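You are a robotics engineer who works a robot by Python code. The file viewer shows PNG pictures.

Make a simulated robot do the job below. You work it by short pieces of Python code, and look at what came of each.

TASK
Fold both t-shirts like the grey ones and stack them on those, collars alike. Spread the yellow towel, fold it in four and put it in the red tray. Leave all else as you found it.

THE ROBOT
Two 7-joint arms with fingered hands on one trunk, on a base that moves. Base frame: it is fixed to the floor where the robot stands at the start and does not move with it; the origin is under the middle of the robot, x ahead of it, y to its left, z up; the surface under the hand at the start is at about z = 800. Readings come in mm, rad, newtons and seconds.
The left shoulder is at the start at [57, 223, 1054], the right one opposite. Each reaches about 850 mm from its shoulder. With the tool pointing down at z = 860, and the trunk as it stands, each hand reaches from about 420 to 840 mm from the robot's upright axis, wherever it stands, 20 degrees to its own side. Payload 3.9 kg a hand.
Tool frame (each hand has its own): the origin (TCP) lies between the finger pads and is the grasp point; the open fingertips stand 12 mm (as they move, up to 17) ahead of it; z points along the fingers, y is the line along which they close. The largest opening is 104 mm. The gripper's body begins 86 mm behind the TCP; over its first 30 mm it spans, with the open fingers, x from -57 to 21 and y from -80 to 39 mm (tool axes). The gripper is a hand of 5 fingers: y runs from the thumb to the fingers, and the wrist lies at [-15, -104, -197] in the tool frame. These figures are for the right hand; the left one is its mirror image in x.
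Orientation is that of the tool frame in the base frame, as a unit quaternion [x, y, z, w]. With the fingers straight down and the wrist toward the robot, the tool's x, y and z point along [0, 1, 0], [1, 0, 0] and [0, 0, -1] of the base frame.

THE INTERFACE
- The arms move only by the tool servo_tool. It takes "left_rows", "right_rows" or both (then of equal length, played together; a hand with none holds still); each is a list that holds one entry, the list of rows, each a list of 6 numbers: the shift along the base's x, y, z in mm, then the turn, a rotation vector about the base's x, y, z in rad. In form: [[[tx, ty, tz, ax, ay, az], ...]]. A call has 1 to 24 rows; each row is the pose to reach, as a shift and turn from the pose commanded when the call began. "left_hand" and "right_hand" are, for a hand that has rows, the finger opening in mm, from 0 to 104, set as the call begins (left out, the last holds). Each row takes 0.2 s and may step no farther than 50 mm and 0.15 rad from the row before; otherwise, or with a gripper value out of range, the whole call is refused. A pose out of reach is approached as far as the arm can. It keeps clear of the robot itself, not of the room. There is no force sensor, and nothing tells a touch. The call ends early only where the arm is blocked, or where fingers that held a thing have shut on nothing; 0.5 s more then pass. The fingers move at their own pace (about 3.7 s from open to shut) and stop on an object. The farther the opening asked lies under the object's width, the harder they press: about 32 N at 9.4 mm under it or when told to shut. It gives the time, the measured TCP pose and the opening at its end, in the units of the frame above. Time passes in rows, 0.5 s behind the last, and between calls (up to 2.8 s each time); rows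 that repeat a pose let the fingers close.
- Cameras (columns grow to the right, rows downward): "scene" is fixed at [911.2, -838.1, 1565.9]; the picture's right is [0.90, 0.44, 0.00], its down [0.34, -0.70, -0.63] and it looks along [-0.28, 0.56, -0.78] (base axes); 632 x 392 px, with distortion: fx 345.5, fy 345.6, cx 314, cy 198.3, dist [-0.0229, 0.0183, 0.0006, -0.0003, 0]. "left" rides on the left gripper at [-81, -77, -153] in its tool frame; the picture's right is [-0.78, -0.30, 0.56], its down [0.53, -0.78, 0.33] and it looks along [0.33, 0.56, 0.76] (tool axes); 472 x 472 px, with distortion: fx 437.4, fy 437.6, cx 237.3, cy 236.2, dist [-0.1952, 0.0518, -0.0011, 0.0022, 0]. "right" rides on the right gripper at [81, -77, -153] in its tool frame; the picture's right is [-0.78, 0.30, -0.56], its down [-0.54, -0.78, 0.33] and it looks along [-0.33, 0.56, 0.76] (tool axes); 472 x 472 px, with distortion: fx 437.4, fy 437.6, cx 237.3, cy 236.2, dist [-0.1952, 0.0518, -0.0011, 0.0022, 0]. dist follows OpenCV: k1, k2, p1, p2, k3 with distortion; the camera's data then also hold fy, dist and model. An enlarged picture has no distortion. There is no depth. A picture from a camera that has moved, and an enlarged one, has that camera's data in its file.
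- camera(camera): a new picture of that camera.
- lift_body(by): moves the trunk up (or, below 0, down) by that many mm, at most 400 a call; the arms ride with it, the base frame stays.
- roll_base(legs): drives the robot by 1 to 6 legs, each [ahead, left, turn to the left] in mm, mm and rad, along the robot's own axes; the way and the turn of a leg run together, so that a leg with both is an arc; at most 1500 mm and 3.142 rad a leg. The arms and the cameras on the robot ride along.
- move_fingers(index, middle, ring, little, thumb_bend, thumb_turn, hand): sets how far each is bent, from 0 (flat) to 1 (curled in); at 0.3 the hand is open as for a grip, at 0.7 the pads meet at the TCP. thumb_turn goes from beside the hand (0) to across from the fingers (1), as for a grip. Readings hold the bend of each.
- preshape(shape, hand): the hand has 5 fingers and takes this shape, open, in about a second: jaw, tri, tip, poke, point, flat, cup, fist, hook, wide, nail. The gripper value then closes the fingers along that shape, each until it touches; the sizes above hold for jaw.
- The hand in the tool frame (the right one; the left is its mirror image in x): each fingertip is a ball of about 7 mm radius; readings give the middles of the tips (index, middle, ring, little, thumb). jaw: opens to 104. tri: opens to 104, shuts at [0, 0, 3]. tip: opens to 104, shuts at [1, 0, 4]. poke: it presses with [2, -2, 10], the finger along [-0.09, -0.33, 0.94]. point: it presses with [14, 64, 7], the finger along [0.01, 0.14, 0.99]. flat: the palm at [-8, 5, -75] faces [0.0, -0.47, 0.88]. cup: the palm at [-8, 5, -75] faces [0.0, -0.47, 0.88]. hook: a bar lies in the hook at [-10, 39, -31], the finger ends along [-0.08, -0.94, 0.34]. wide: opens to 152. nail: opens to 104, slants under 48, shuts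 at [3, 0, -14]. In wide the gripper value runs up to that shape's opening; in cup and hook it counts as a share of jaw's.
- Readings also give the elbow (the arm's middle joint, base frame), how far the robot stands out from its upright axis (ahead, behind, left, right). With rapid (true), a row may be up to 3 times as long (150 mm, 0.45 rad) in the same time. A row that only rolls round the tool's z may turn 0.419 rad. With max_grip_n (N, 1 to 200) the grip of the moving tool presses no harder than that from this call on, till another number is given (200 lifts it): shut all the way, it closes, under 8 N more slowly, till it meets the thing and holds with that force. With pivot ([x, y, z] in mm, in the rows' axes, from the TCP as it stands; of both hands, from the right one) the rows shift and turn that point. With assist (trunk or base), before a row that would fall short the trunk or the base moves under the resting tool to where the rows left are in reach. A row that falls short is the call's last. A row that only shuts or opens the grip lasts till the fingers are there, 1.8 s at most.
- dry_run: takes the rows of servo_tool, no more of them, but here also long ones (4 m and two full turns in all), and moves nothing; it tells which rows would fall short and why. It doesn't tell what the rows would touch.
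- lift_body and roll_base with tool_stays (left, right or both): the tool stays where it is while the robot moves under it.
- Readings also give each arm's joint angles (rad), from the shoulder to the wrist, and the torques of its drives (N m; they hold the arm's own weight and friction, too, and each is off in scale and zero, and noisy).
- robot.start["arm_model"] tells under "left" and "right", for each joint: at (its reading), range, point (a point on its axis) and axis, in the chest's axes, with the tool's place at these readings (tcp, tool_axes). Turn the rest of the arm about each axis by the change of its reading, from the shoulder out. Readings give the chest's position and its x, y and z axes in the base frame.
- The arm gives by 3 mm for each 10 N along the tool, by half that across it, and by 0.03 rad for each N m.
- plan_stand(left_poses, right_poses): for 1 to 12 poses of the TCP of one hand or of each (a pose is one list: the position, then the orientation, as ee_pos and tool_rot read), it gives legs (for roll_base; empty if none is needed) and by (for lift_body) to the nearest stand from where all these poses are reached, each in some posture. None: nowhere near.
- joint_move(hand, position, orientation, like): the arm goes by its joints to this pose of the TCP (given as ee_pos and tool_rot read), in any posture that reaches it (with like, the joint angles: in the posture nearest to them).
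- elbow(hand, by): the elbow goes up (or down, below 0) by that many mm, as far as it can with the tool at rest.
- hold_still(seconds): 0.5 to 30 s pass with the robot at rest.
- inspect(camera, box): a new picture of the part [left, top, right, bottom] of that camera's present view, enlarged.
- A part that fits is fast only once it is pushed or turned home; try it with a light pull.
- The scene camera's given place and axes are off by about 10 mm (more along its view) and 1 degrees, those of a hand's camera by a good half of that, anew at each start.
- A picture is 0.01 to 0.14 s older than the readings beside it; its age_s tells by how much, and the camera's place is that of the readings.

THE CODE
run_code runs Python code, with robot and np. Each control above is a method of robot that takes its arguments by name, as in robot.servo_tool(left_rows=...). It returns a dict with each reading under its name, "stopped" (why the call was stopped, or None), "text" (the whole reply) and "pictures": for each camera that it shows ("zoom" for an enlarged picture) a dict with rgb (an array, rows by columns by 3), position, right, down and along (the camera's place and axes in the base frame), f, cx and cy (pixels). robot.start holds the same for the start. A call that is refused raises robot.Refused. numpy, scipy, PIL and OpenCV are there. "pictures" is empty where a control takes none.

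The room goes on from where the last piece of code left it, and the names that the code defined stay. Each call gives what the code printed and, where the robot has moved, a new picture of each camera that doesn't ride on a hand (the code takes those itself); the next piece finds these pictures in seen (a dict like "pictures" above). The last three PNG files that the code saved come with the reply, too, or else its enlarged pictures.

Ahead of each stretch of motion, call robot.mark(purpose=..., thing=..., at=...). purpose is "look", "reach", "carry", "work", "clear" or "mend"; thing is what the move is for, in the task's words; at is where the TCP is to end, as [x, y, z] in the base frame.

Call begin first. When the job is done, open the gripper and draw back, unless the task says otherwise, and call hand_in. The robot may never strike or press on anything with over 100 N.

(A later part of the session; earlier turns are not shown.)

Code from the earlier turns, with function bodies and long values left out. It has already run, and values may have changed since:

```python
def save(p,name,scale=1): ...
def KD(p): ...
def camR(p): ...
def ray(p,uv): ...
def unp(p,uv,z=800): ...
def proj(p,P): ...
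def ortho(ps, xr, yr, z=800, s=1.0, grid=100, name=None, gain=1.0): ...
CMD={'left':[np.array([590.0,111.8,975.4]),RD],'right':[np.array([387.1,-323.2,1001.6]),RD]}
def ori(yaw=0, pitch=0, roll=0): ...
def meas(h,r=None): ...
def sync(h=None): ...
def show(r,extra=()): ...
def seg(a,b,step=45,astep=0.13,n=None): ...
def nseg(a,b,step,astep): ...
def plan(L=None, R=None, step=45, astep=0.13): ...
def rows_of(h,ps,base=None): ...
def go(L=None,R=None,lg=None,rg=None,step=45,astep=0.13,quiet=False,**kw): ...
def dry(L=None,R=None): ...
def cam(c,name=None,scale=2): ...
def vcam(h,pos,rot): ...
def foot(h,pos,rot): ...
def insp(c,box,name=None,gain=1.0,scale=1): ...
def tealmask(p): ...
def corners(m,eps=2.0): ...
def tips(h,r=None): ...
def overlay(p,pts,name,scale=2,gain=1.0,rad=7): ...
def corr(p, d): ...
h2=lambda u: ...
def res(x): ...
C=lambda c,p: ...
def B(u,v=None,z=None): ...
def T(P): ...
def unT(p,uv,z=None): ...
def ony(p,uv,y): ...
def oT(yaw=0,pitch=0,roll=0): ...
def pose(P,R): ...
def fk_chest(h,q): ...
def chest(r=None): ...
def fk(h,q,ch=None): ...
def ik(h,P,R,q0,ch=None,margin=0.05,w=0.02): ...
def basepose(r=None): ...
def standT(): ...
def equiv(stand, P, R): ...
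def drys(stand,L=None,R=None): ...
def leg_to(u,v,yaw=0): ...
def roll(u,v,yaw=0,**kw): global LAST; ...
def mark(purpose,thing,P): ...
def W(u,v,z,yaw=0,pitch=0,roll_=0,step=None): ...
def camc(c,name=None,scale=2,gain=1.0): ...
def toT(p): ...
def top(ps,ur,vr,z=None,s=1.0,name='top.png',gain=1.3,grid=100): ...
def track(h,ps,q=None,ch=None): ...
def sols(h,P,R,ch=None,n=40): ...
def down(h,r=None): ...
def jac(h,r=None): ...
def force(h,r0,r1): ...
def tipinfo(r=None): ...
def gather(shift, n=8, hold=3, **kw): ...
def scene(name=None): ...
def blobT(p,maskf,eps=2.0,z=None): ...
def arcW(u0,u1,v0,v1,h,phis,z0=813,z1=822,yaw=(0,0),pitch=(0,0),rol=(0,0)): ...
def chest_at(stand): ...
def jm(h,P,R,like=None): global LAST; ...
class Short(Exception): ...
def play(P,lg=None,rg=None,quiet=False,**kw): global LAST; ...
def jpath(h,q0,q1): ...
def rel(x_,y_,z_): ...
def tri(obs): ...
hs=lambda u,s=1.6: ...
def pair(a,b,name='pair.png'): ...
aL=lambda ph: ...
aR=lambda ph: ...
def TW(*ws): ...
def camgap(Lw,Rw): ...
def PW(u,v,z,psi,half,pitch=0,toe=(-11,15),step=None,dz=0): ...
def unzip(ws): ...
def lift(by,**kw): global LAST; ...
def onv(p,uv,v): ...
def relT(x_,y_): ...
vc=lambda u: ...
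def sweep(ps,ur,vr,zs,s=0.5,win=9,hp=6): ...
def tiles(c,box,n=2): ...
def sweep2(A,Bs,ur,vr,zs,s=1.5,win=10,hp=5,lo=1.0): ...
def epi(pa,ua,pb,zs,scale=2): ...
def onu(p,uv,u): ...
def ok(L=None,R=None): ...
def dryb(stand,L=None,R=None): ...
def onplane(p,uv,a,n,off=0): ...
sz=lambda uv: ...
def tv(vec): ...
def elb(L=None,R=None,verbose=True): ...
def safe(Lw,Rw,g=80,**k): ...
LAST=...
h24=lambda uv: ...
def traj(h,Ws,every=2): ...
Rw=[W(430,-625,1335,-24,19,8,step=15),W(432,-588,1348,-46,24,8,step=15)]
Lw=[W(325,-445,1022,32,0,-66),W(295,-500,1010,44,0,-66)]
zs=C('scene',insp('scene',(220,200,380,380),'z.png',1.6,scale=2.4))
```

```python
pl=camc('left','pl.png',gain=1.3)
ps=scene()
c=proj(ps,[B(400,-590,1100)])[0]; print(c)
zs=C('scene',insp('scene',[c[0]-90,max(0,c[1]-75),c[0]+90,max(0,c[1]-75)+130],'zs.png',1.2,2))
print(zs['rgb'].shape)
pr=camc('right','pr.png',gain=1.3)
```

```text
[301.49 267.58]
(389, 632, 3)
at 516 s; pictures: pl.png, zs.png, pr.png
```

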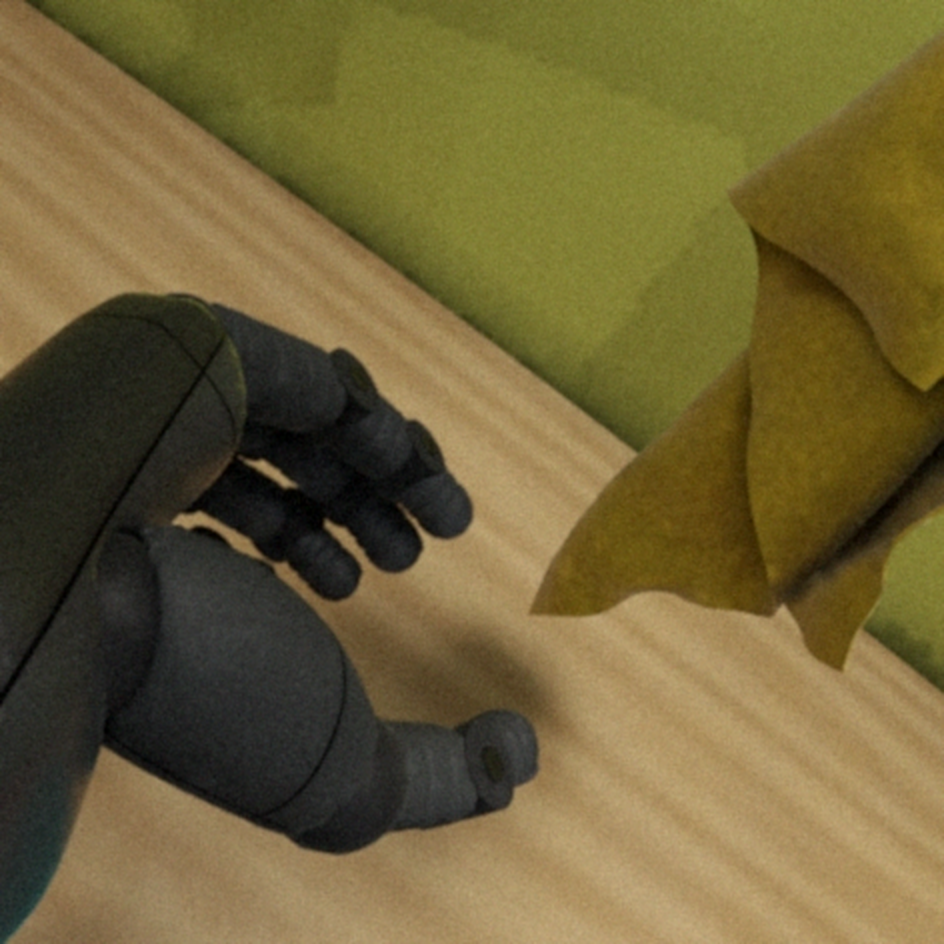

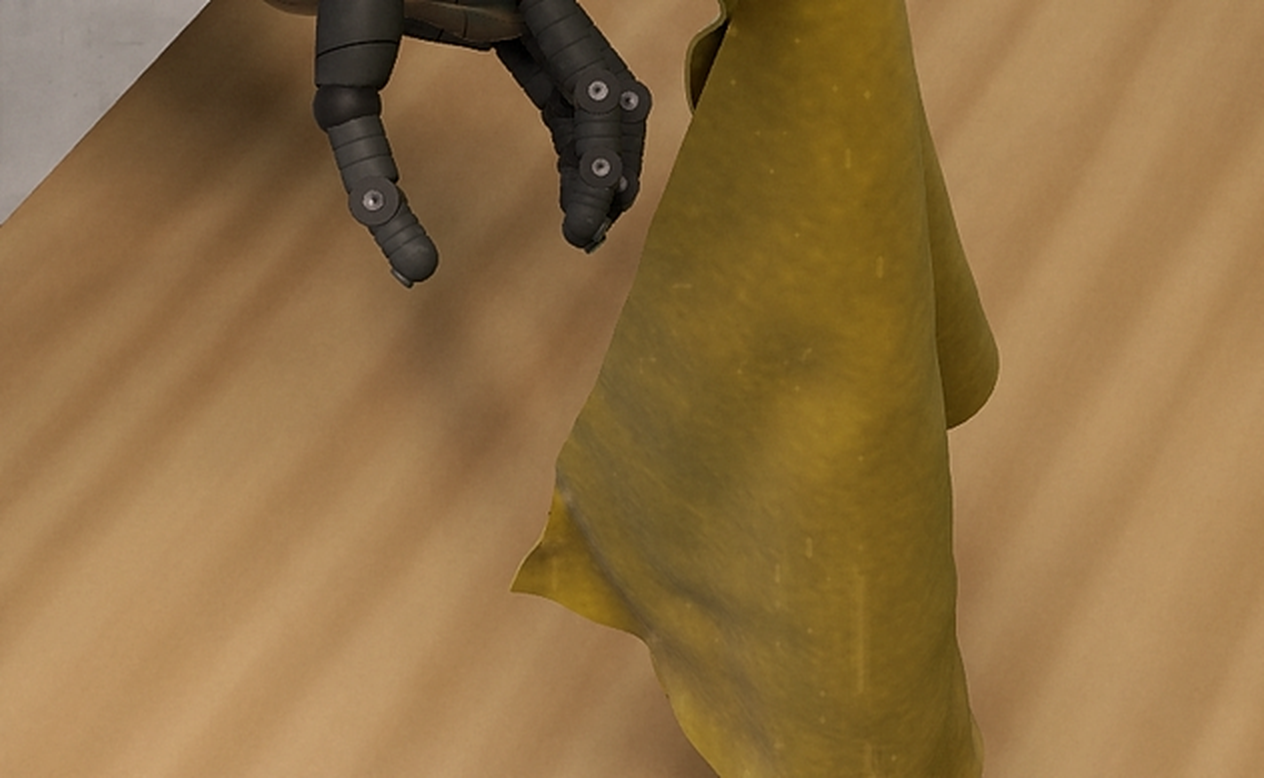

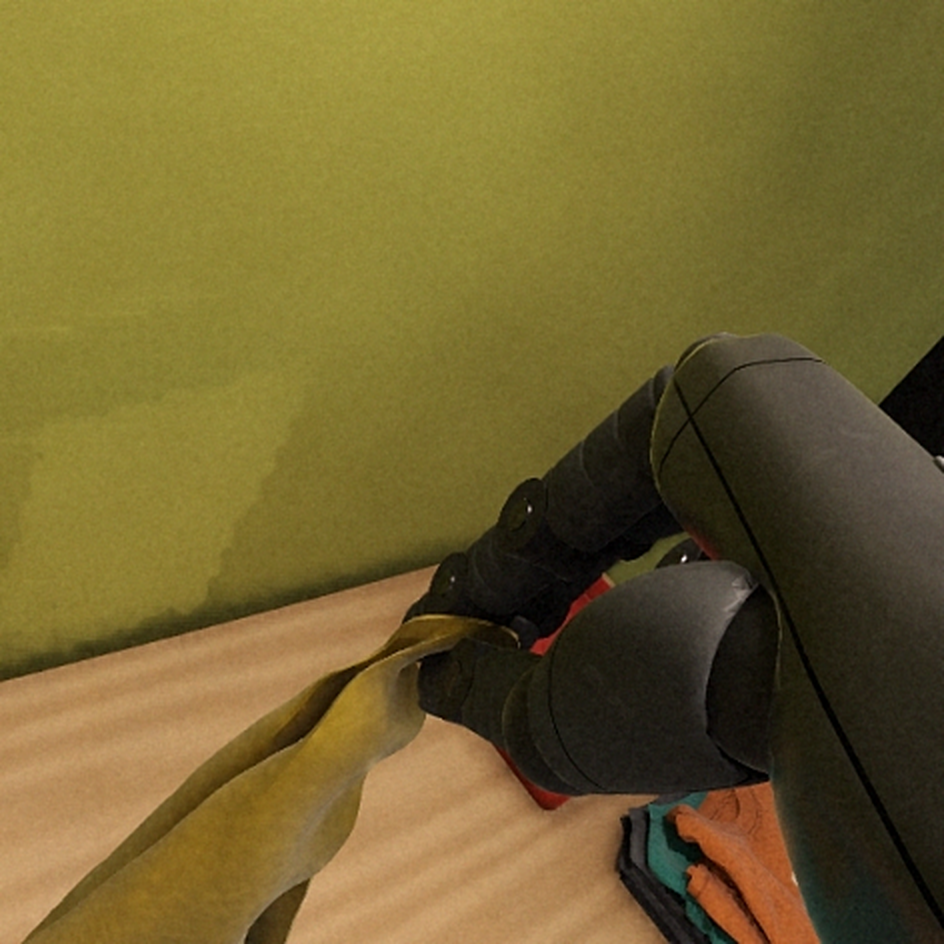

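```python
for uv in [(842,670),(925,390),(530,613),(728,192),(775,613)]:
    print(uv, tri([(pl,h2(uv)),(zs,h2((513,590)))]))
zs2=C('scene',insp('scene',[200,170,440,390],'zs2.png',1.2,2))
print(zs2['rgb'].shape)
```

```text
(842, 670) (array([ 367.6, -606. , 1014.5]), [2.0, 2.0])
(925, 390) (array([ 395.7, -598.7, 1074.7]), [30.8, 30.8])
(530, 613) (array([ 356.8, -555.1,  952.6]), [31.8, 31.8])
(728, 192) (array([ 386.2, -556.6, 1072. ]), [67.6, 67.6])
(775, 613) (array([ 370.7, -592.9, 1008.2]), [13.8, 13.8])
(389, 632, 3)
at 516 s; pictures: zs2.png
```

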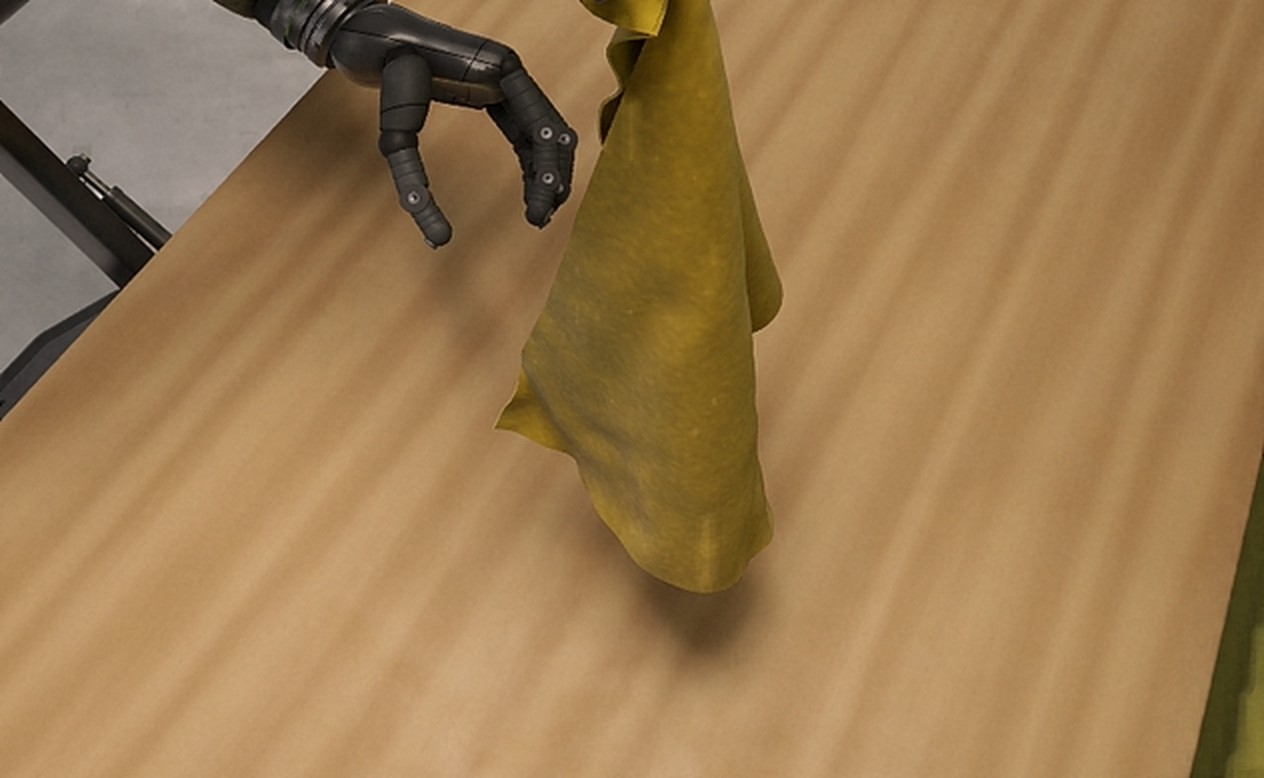

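```python
for uv in [(925,390),(728,192),(530,613),(775,613),(842,670)]:
    for w in [(657,36),(497,428),(700,592),(770,525),(765,328),(600,135)]:
        X,r=tri([(pl,h2(uv)),(zs2,h2(w))])
        if r[0]<9: print(uv,w,X,r, np.linalg.norm(X-np.array([432,-588,1348])).round(0))
zs3=C('scene',insp('scene',[200,60,400,260],'zs3.png',1.2,2))
zl=C('left',insp('left',[330,220,472,362],'zl.png',1.5,2))
```

```text
(925, 390) (770, 525) [ 505.9 -604.7 1053.6] [2.3, 2.3] 304.0
(728, 192) (600, 135) [ 357.4 -487.9 1103. ] [3.4, 3.4] 275.0
(842, 670) (497, 428) [ 367.8 -606.  1014.4] [1.9, 1.9] 340.0
at 516 s; pictures: zs3.png, zl.png
```

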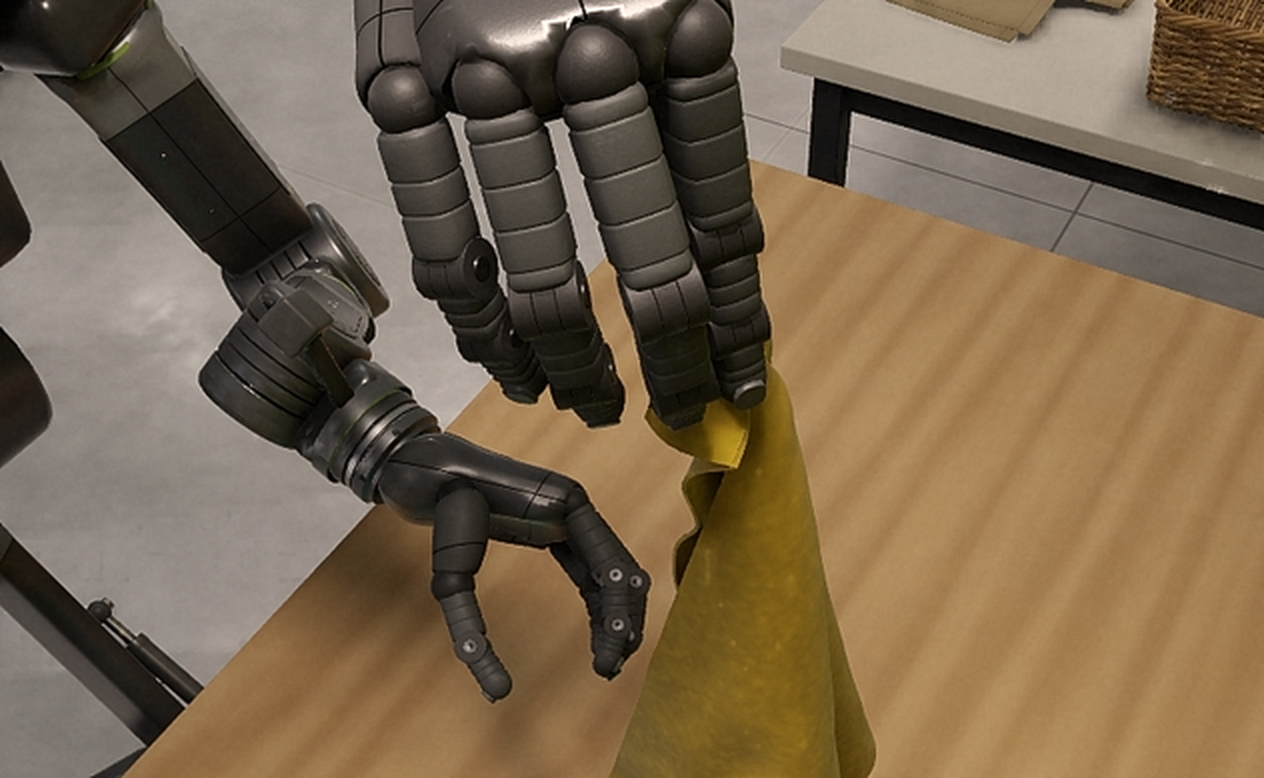

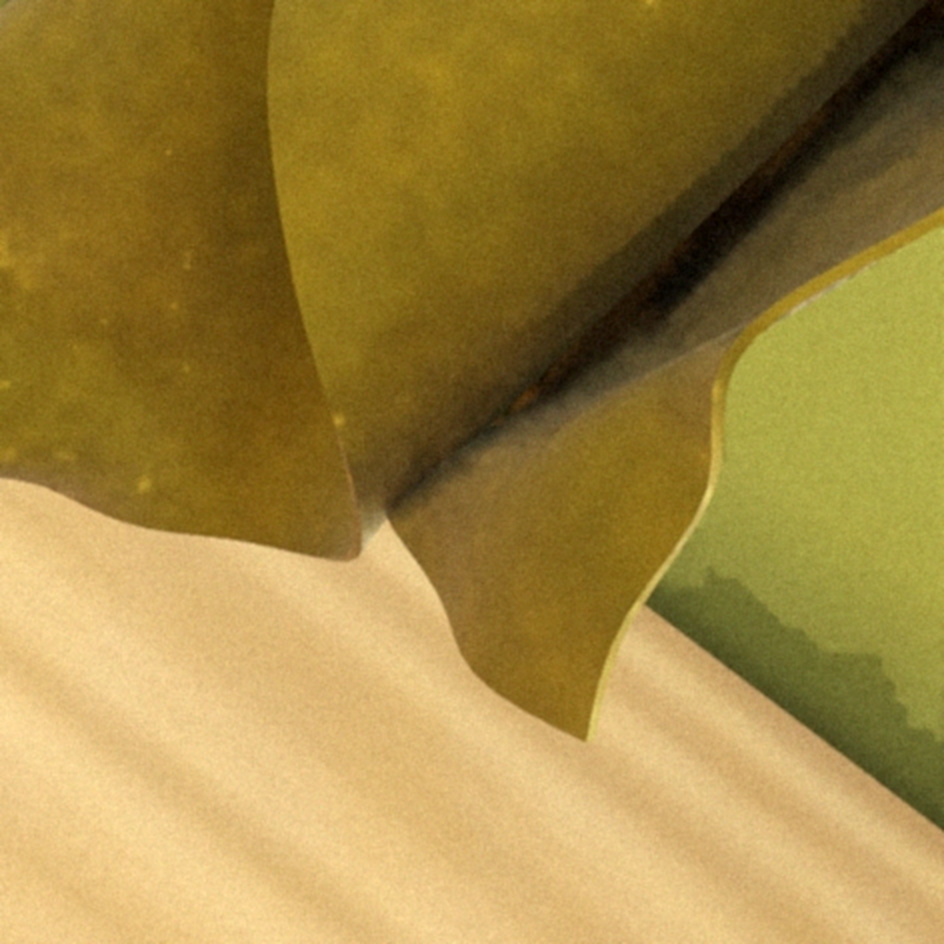

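```python
zz=C('scene',insp('scene',[265,255,335,325],'zz.png',1.3,2)); print(zz['rgb'].shape)
P={}
P['D']=tri([(zl,h2((588,741))),(zs,h2((511,590)))])
for nm,a,bs in [('kink',(728,350),[(557,463),(560,485),(548,530)]),('notch',(388,515),[(645,640),(650,655)]),('wave',(710,490),[(548,530),(538,545),(552,500)]),('low',(465,660),[(570,608),(590,620),(610,630)])]:
    for b in bs: print(nm,b,tri([(zl,h2(a)),(zs,h2(b))]))
print(P)
```

```text
(389, 632, 3)
kink (557, 463) (array([ 369.7, -583. , 1053.6]), [0.2, 0.2])
kink (560, 485) (array([ 373.7, -586.3, 1051.2]), [1.5, 1.5])
kink (548, 530) (array([ 378.6, -593.8, 1047.1]), [6.0, 6.0])
notch (645, 640) (array([ 404.3, -594.5,  997.2]), [1.9, 1.9])
notch (650, 655) (array([ 407.5, -596.5,  994.9]), [2.4, 2.4])
wave (548, 530) (array([ 374. , -595.6, 1039.6]), [0.9, 0.9])
wave (538, 545) (array([ 374.6, -598.4, 1038.3]), [3.1, 3.1])
wave (552, 500) (array([ 370. , -590.6, 1042.8]), [1.5, 1.5])
low (570, 608) (array([ 381.4, -599.9, 1004.1]), [1.0, 1.0])
low (590, 620) (array([ 386.8, -600.8, 1001.4]), [0.8, 0.8])
low (610, 630) (array([ 391.9, -601.5,  998.9]), [2.7, 2.7])
{'D': (array([ 367. , -606.4, 1014.6]), [1.8, 1.8])}
at 516 s; pictures: zz.png
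```

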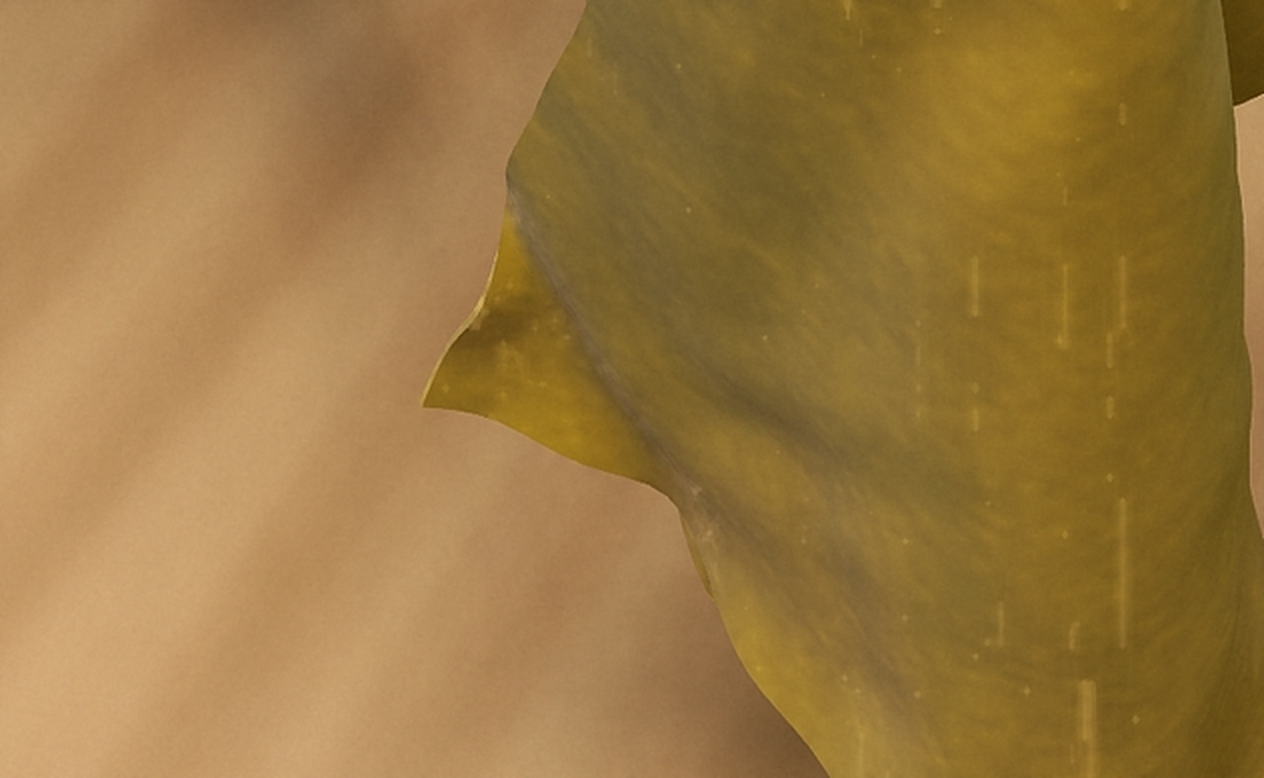

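```python
za=C('scene',insp('scene',[275,140,355,220],'za.png',1.5,2))
zr=C('right',insp('right',[60,270,290,472],'zr.png',1.5,2))
zr2=C('right',insp('right',[160,280,280,400],'zr2.png',1.6,2))
```

```text
at 516 s; pictures: za.png, zr.png, zr2.png
```

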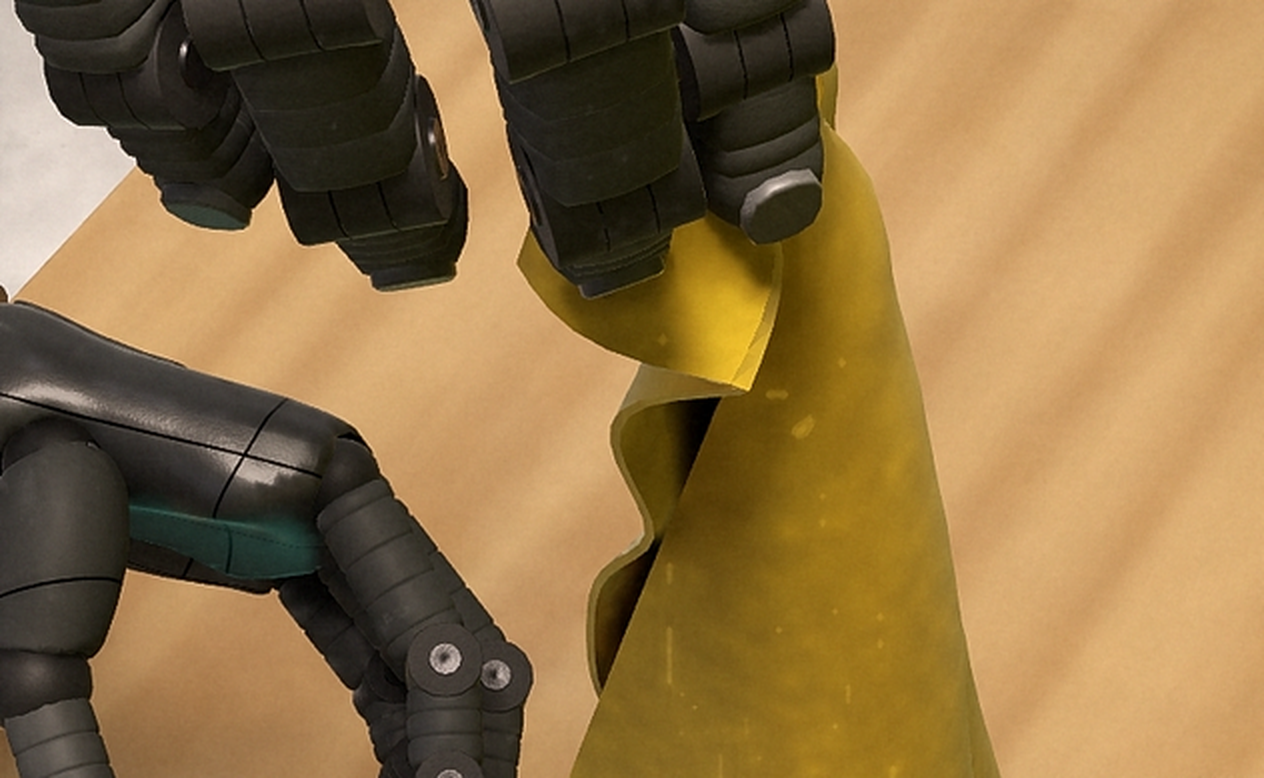

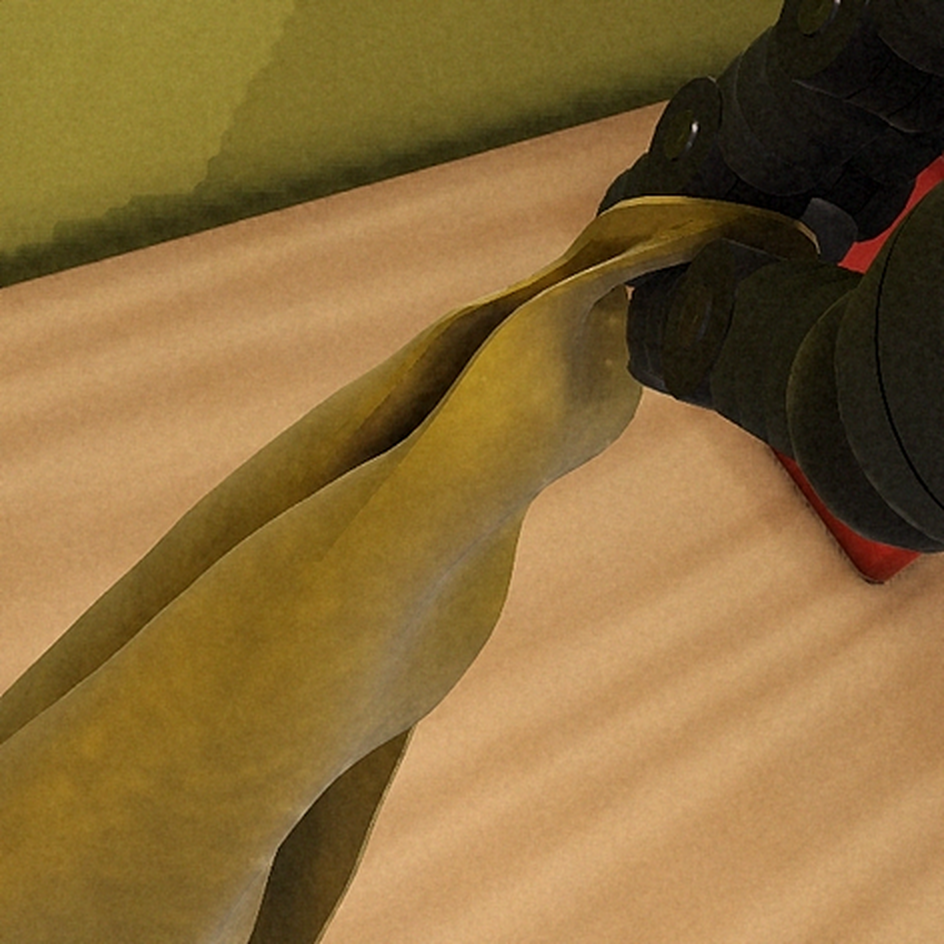

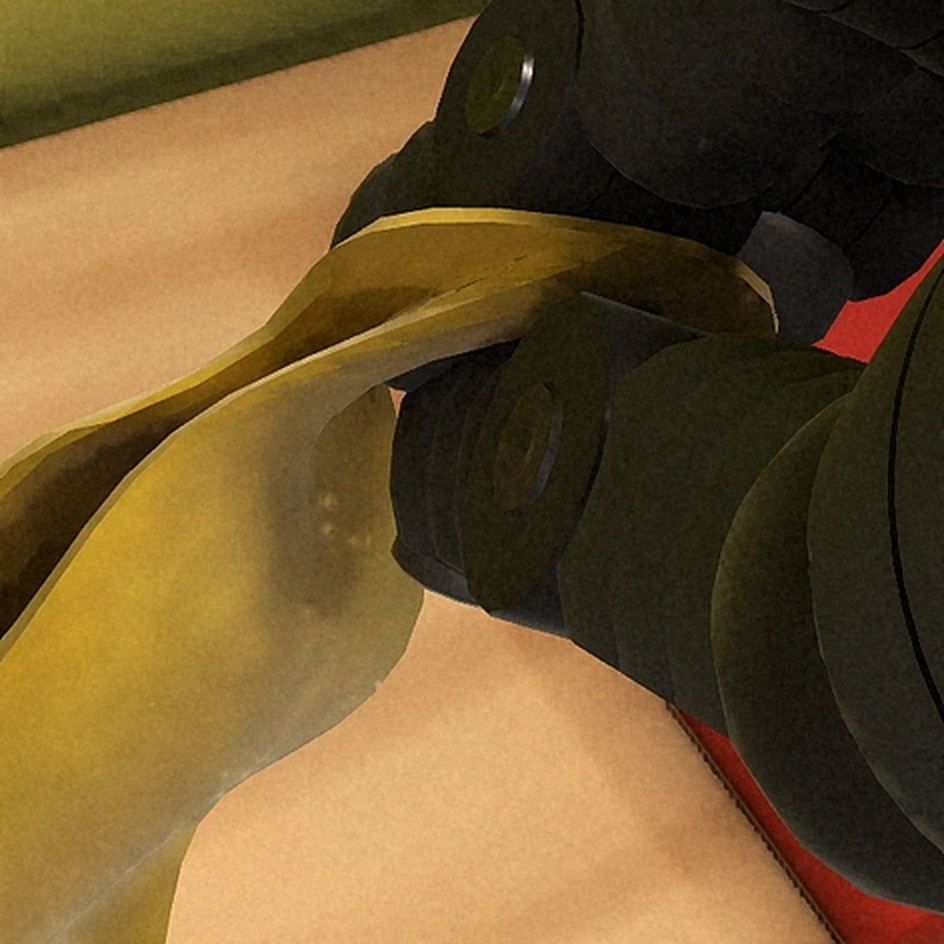

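```python
print(T(pl['position']), T(pr['position']))
print(LAST['left_joint angles'] if 'left_joint angles' in LAST else LAST.keys())
```

```text
[ 166.67 -482.75 1148.92] [ 385.09 -446.81 1473.79]
[0.222, 0.284, -0.613, 2.187, -0.323, -1.145, 1.953]
at 516 s; pictures: none, as the robot has not moved
```

```python
am=robot.start['arm_model']['left']
print([ (j['range']) for j in am['joints']] if 'joints' in am else am)
Rh=[tuple(CMD['right'])]
for yaw in (50,65,80,95):
    for rl in (-70,-50,-30):
        for pt in (0,):
            w=W(378,-598,1019,yaw,pt,rl)
            e=elb([w],None,False)['left']
            R_=w[1]
            print(yaw,rl,pt,e,'z',tv(R_.apply([0,0,1])).round(2), 'safe',safe([w],Rh))
```

```text
{'at': [1.6544, 0.50213, -1.0732, 1.66382, 0.95627, -1.70082, 0.96011], 'range': [[-1.15192, 2.96706], [-0.40143, 2.56563], [-2.56563, 2.56563], [0.03491, 2.51327], [-2.86234, 2.86234], [-2.00713, 2.00713], [-3.00197, 3.00197]], 'point': [[38.5, 154.7, 0.3], [38.5, 224.2, 0.2], [124.3, 271.5, 7.5], [332.3, 366.5, 34.6], [379.2, 296.1, 85.8], [440.5, 129.3, 189.2], [480.4, 129.3, 151.3]], 'axis': [[-0.0002, -1.0, 0.0011], [-0.0849, 0.0011, 0.9964], [-0.8735, -0.4813, -0.0739], [0.3034, -0.4193, -0.8557], [-0.2981, 0.8111, -0.5032], [-0.5645, -0.5749, -0.5923], [-0.7245, 0.0014, 0.6892]], 'slides': [False, False, False, False, False, False, False], 'tcp': [575.9, 114.0, 11.8], 'tool_axes': [[-0.0003, 1.0, -0.0023], [0.9865, 0.0006, 0.1638], [0.1638, -0.0022, -0.9865]]}
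50 -70 0 (925, 941, array([ 0.42, -0.06, -0.69,  1.73, -0.61, -1.08,  2.1 ])) z [ 0.72 -0.6  -0.34] safe True
50 -50 0 (932, 975, array([ 0.61, -0.1 , -0.72,  1.69, -0.4 , -1.47,  1.85])) z [ 0.59 -0.49 -0.64] safe True
50 -30 0 (933, 1023, array([ 0.82, -0.18, -0.72,  1.5 , -0.28, -1.77,  1.67])) z [ 0.38 -0.32 -0.87] safe True
65 -70 0 (921, 949, array([ 0.42, -0.23, -0.7 ,  1.6 , -0.93, -1.24,  2.27])) z [ 0.85 -0.4  -0.34] safe True
65 -50 0 (927, 983, array([ 0.61, -0.26, -0.71,  1.55, -0.68, -1.59,  1.99])) z [ 0.69 -0.32 -0.64] safe True
65 -30 0 (929, 1034, array([ 0.83, -0.31, -0.67,  1.34, -0.49, -1.86,  1.82])) z [ 0.45 -0.21 -0.87] safe True
80 -70 0 (919, 972, array([ 0.49, -0.35, -0.73,  1.39, -1.13, -1.46,  2.47])) z [ 0.93 -0.16 -0.34] safe True
80 -50 0 (923, 1009, array([ 0.7 , -0.35, -0.74,  1.34, -0.79, -1.77,  2.22])) z [ 0.75 -0.13 -0.64] safe True
80 -30 0 (926, 1065, array([ 0.94, -0.35, -0.74,  1.13, -0.44, -1.96,  2.1 ])) z [ 0.49 -0.09 -0.87] safe True
95 -70 0 (919, 1027, array([ 0.79, -0.35, -0.99,  1.08, -0.86, -1.87,  2.79])) z [ 0.94  0.08 -0.34] safe True
left hand would fall short: row 1 (row 1: the arm would meet the robot's body; short by 18.0 mm and 0.14 rad; the last pose is in reach with the trunk moved by -50.0 mm; with assist the robot looks for a place from which the rows are in reach)
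95 -50 0 (922, 1053, array([ 0.9 , -0.35, -0.9 ,  1.08, -0.58, -1.96,  2.55])) z [ 0.76  0.07 -0.64] safe False
95 -30 0 (924, 1205, array([ 1.49, -0.3 , -1.62,  0.83,  0.85, -1.95,  2.85])) z [ 0.5   0.04 -0.87] safe True
at 516 s; pictures: scene
```

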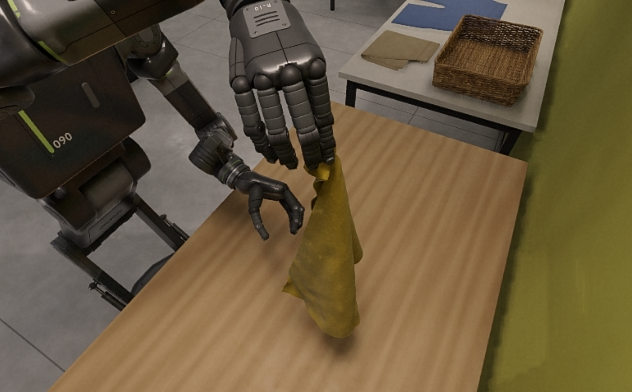

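```python
Rh=[tuple(CMD['right'])]
wg=W(378,-600,1019,72,0,-62)
zt=tv(wg[1].apply([0,0,1])); print(zt)
pre=np.array([378,-600,1019])-zt*62
w1=W(*pre,72,0,-62)
print(pre, safe([w1,wg],Rh*2)); traj('left',[w1,wg],1)
if safe([w1,wg],Rh*2):
    mark('reach','yellow towel, second corner',(378,-600,1019))
    go(L=[w1],lg=38,step=30)
    pl2=camc('left','pl2.png',gain=1.4)
    zs4=C('scene',insp('scene',[240,220,380,340],'zs4.png',1.2,2))
```

```text
[ 0.84 -0.27 -0.47]
[ 325.94 -583.08 1048.11] True
[ 303. -521. 1020.] [ 0.26  0.13 -0.67  2.13 -0.5  -1.28  1.97] 921
[ 310. -542. 1029.] [ 0.31 -0.01 -0.71  2.04 -0.68 -1.4   2.  ] 925
[ 318. -562. 1039.] [ 0.36 -0.15 -0.75  1.92 -0.83 -1.5   2.04] 936
[ 326. -583. 1048.] [ 0.42 -0.28 -0.77  1.76 -0.96 -1.59  2.1 ] 954
[ 352. -592. 1034.] [ 0.46 -0.29 -0.74  1.64 -0.94 -1.53  2.17] 961
[ 378. -600. 1019.] [ 0.51 -0.3  -0.71  1.51 -0.93 -1.47  2.23] 970
t=516.8 stopped=None
 left pos [703.3, -603.7, 1049.9] gap 39.6  elbow [396.0, -399.0, 969.0] err [-0.1 -2.6  1.8]
 right pos [808.7, -615.5, 1348.6] gap 0.0  elbow [464.0, -714.0, 1404.0] err [-0.3 -3.2  0.6]
 base [188.6, -543.4, -0.053] chest [164.7, -546.0, 1233.0] trunk [-347.0, 44.0]
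at 518 s; pictures: scene, pl2.png, zs4.png
```

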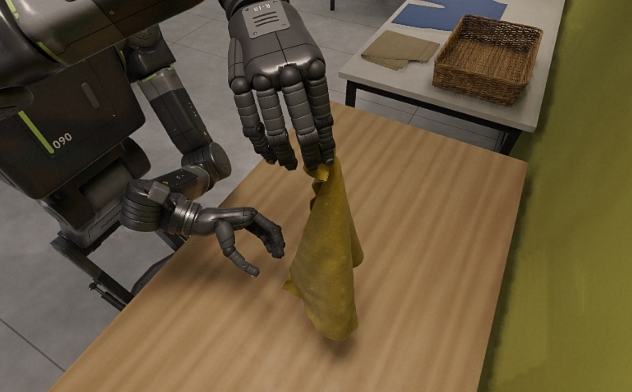

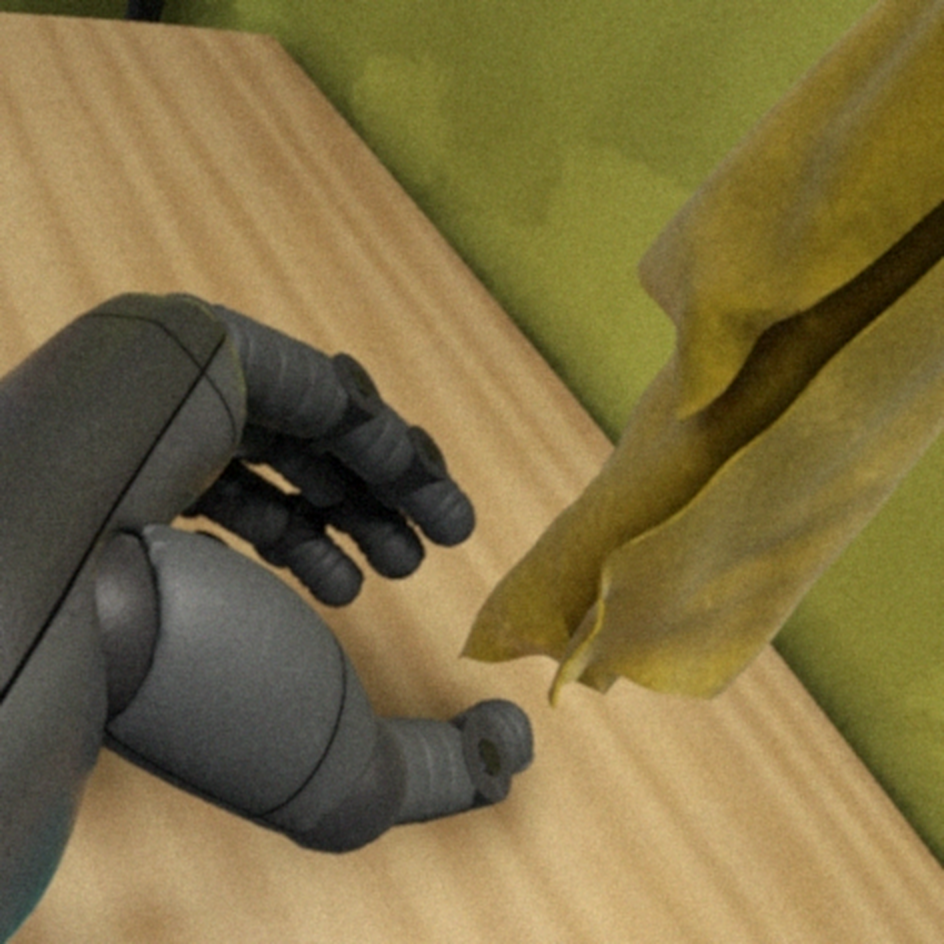

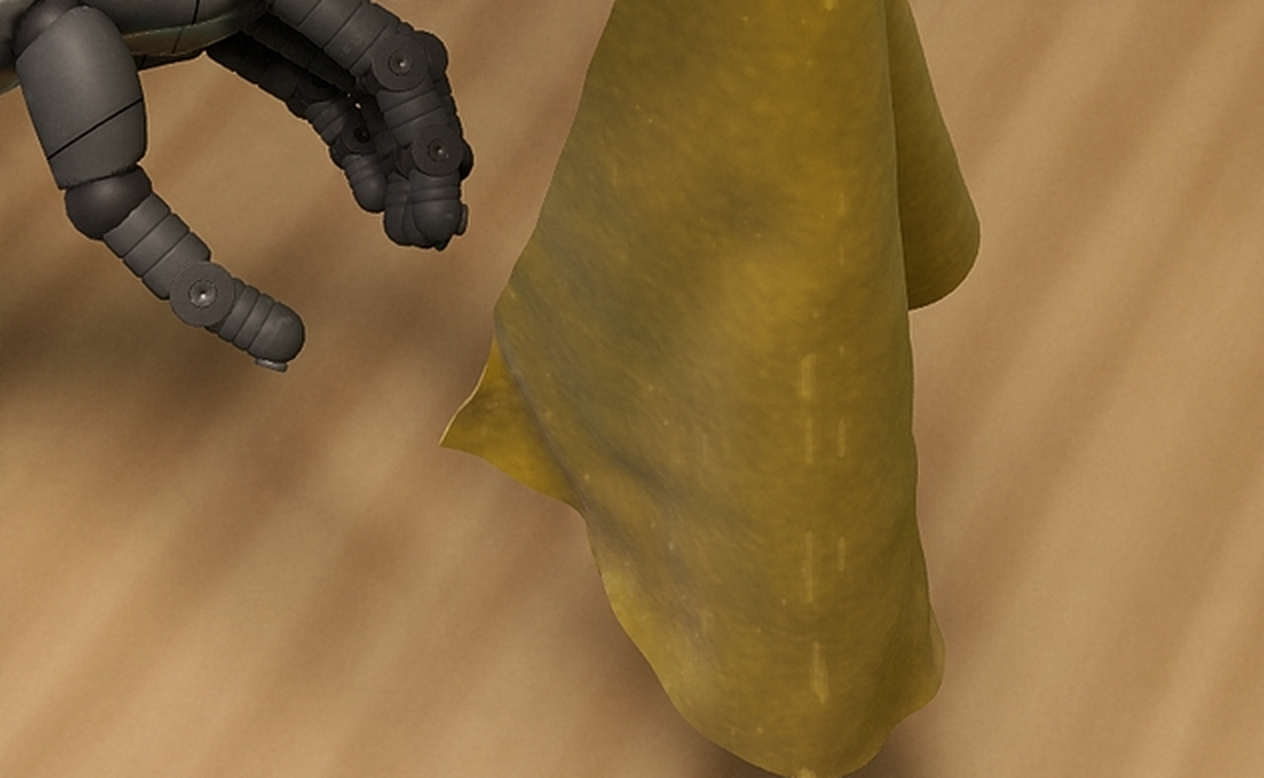

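```python
print('D',tri([(pl2,h2((555,706))),(zs4,h2((440,445)))]), tri([(pl2,h2((555,706))),(pl,h2((842,670)))]))
print('B',tri([(pl2,h2((678,418))),(pl,h2((925,390)))]))
print('C',tri([(pl2,h2((461,657))),(pl,h2((530,613)))]))
print('fold',tri([(pl2,h2((605,692))),(pl,h2((775,613)))]))
print('fold2',tri([(pl2,h2((640,268))),(pl,h2((728,192)))]))
print('kink',tri([(pl2,h2((610,553))),(zs4,h2((495,310)))]))
print('notch',tri([(pl2,h2((578,680))),(zs4,h2((583,512)))]))
```

```text
D (array([ 363.4, -605.6, 1018.6]), [0.5, 0.5]) (array([ 367.6, -604.2, 1014.8]), [0.6, 0.6])
B (array([ 396.2, -567.3, 1082.9]), [1.0, 1.0])
C (array([ 451.2, -544.1,  881.3]), [0.0, 0.0])
fold (array([ 420.4, -602.2,  980. ]), [1.8, 1.8])
fold2 (array([ 464.4, -496.8, 1071.1]), [3.3, 3.3])
kink (array([ 369.7, -584.5, 1060.4]), [1.6, 1.6])
notch (array([ 399.8, -596.2,  993. ]), [1.3, 1.3])
at 518 s; pictures: none, as the robot has not moved
```

```python
wg=W(379,-597,1020,72,0,-62)
if safe([wg],Rh):
    go(L=[wg],step=20,quiet=True)
    pa=camc('left','pa.png',gain=1.4)
    play({'left':[tuple(CMD['left'])]*9},lg=0)
    pb=camc('left','pb.png',gain=1.4)
    zs5=C('scene',insp('scene',[250,240,350,320],'zs5.png',1.3,2))
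    tipinfo()
```

```text
t=524.1 stopped=None
 left pos [755.9, -619.9, 1021.6] gap 0.0  elbow [449.0, -380.0, 1009.0] err [ 0.3 -1.8  1.6]
 right pos [808.5, -614.1, 1348.8] gap 0.0  elbow [464.0, -714.0, 1404.0] err [-0.5 -1.8  0.8]
 base [188.6, -543.4, -0.053] chest [164.8, -544.9, 1232.6] trunk [-347.0, 44.0]
left tcp [ 379.4 -598.7 1021.6] tips z [1018.3 1003.3  989.7  981.9 1013.6] bend [0.69, 0.72, 0.72, 0.72, 0.7, 1.0] gap 0.0 tq [13.87, -4.58, 3.9, 4.18, -1.11, 0.39, -0.05]
right tcp [ 431.6 -589.9 1348.8] tips z [1339.6 1338.7 1338.6 1347.9 1336.9] bend [0.7, 0.71, 0.72, 0.72, 0.7, 1.0] gap 0.0 tq [17.06, 2.59, 2.53, -3.7, -1.03, 0.03, -0.01]
at 524 s; pictures: scene, pa.png, pb.png, zs5.png
```

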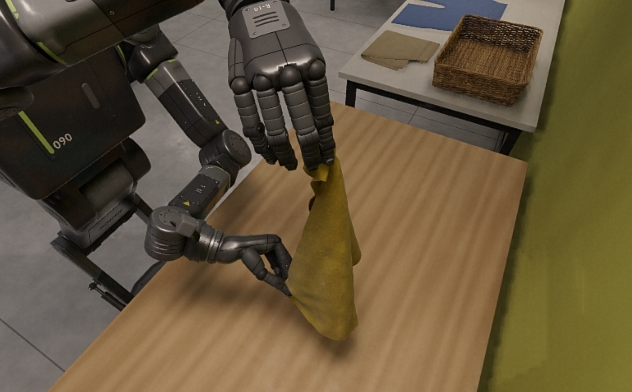

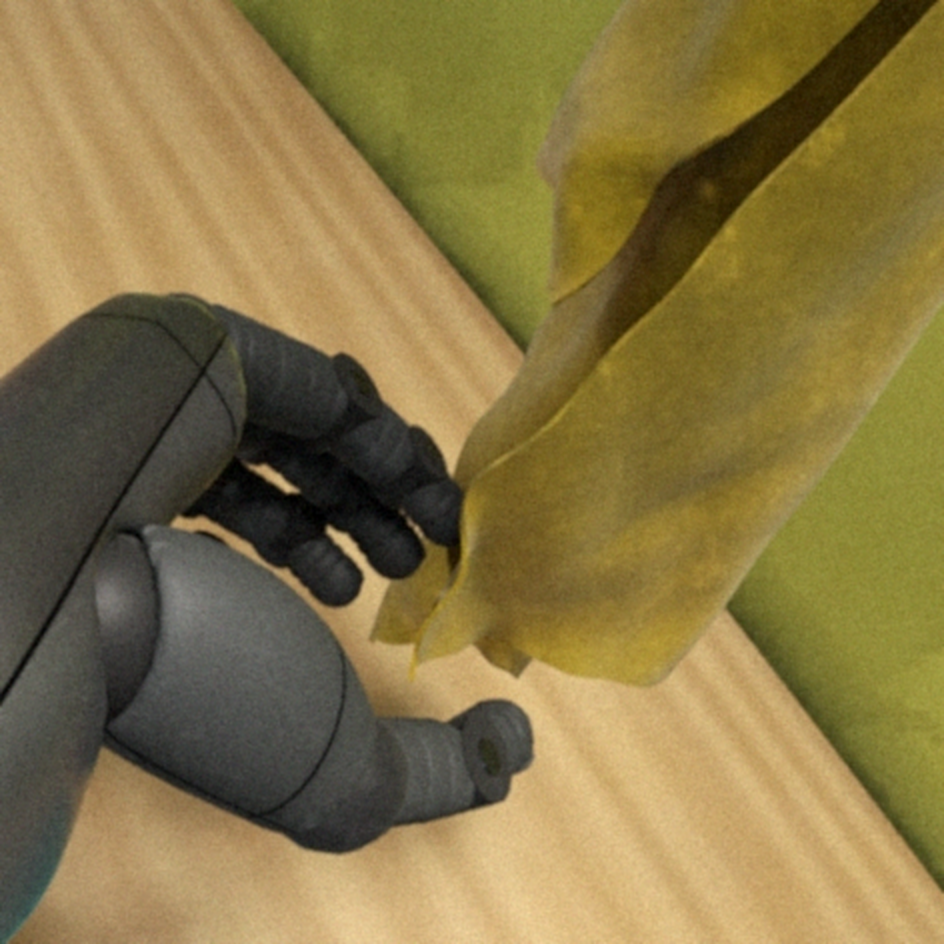

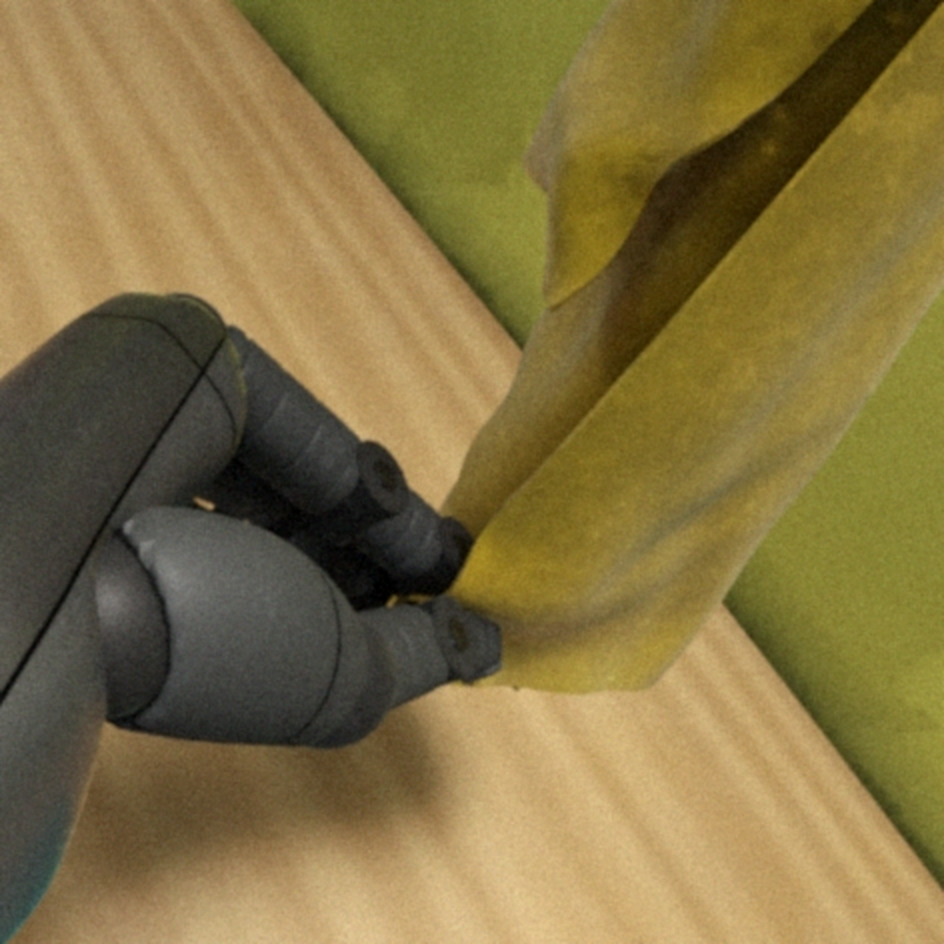

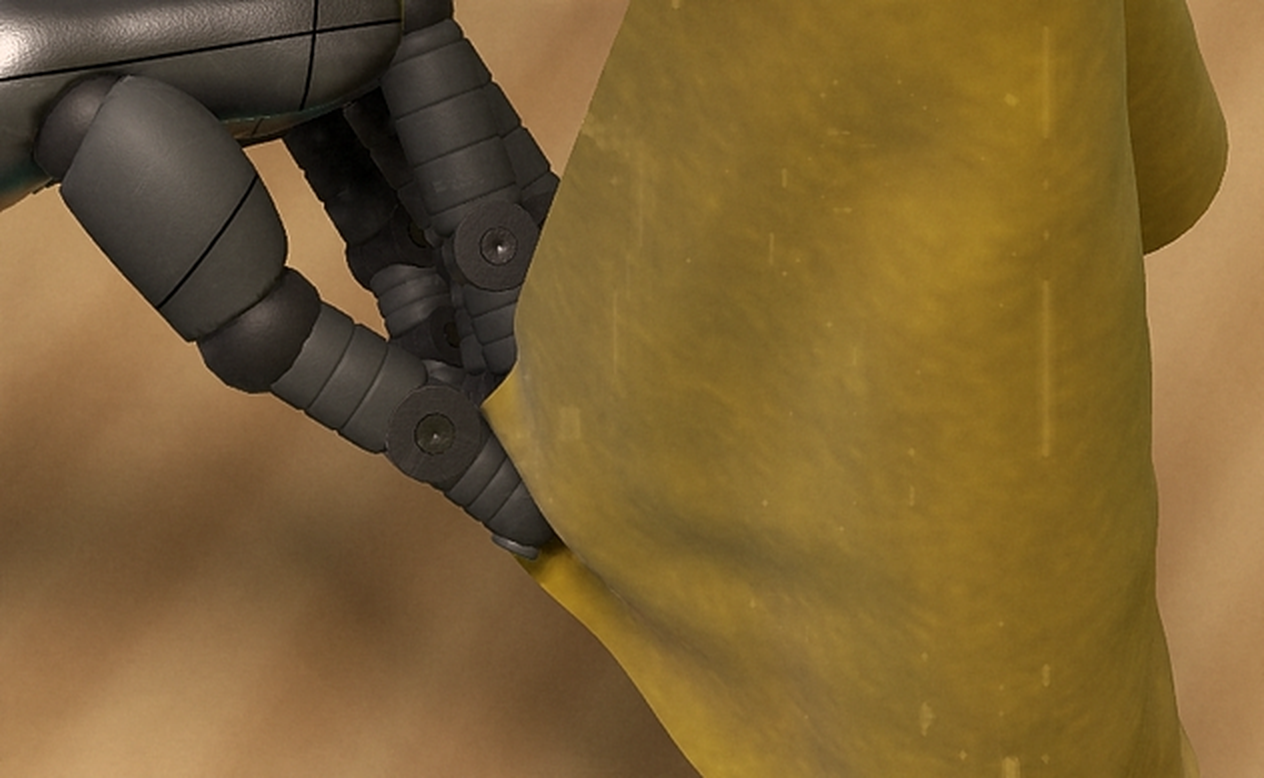

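```python
Lw=[W(350,-530,1075,52,3,-52),W(360,-435,1170,18,10,-30),W(390,-400,1275,-10,15,0)]
Rw=[W(445,-615,1338,-46,23,6),W(458,-655,1312,-42,22,3),W(462,-678,1285,-38,20,0)]
P=plan(Lw,Rw); print([round(np.linalg.norm(a[0]-b[0])) for a,b in zip(P['left'],P['right'])])
traj('left',Lw); traj('right',Rw)
if safe(Lw,Rw):
    mark('work','spread the yellow towel',(390,-400,1275))
    go(L=Lw,R=Rw,step=35)
    pl=camc('left','pl.png',gain=1.3); pr=camc('right','pr.png',gain=1.3)
    zs=C('scene',insp('scene',[170,40,450,330],'zs.png',1.3,2))
```

```text
[314, 301, 292, 281, 273, 271, 273, 280, 276, 274, 274, 276, 281, 287]
[ 369. -575. 1038.] [ 0.79  0.03 -1.03  1.7  -0.44 -1.73  2.35] 1007
[ 350. -530. 1075.] [ 0.82  0.21 -0.91  1.97 -0.16 -1.75  2.08] 1019
[ 354. -492. 1113.] [ 0.92  0.35 -0.79  2.03  0.13 -1.71  1.8 ] 1053
[ 358. -454. 1151.] [ 1.04  0.47 -0.69  2.    0.44 -1.68  1.51] 1093
[ 365. -429. 1187.] [ 1.18  0.53 -0.67  1.9   0.64 -1.66  1.23] 1133
[ 375. -418. 1222.] [ 1.31  0.53 -0.7   1.79  0.74 -1.65  0.97] 1171
[ 385. -406. 1257.] [ 1.44  0.52 -0.73  1.67  0.83 -1.65  0.7 ] 1207
[ 390. -400. 1275.] [ 1.5   0.51 -0.75  1.6   0.87 -1.64  0.56] 1225
[ 445. -615. 1338.] [ 2.13 -0.11 -1.77  0.74  1.06 -1.72  1.51] 1397
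[ 458. -655. 1312.] [ 2.1   0.03 -1.78  0.9   1.06 -1.66  1.48] 1392
[ 462. -678. 1285.] [ 2.07  0.13 -1.78  1.01  1.06 -1.61  1.43] 1383
t=527.4 stopped=None
 left pos [778.2, -423.8, 1276.5] gap 0.0  elbow [514.0, -189.0, 1232.0] err [ 0.1 -1.7  1.5]
 right pos [833.5, -704.9, 1285.8] gap 0.0  elbow [482.0, -812.0, 1376.0] err [-0.2 -1.   0.8]
 base [188.6, -543.4, -0.053] chest [165.4, -544.3, 1233.6] trunk [-347.0, 44.0]
at 529 s; pictures: scene, pl.png, pr.png, zs.png
```

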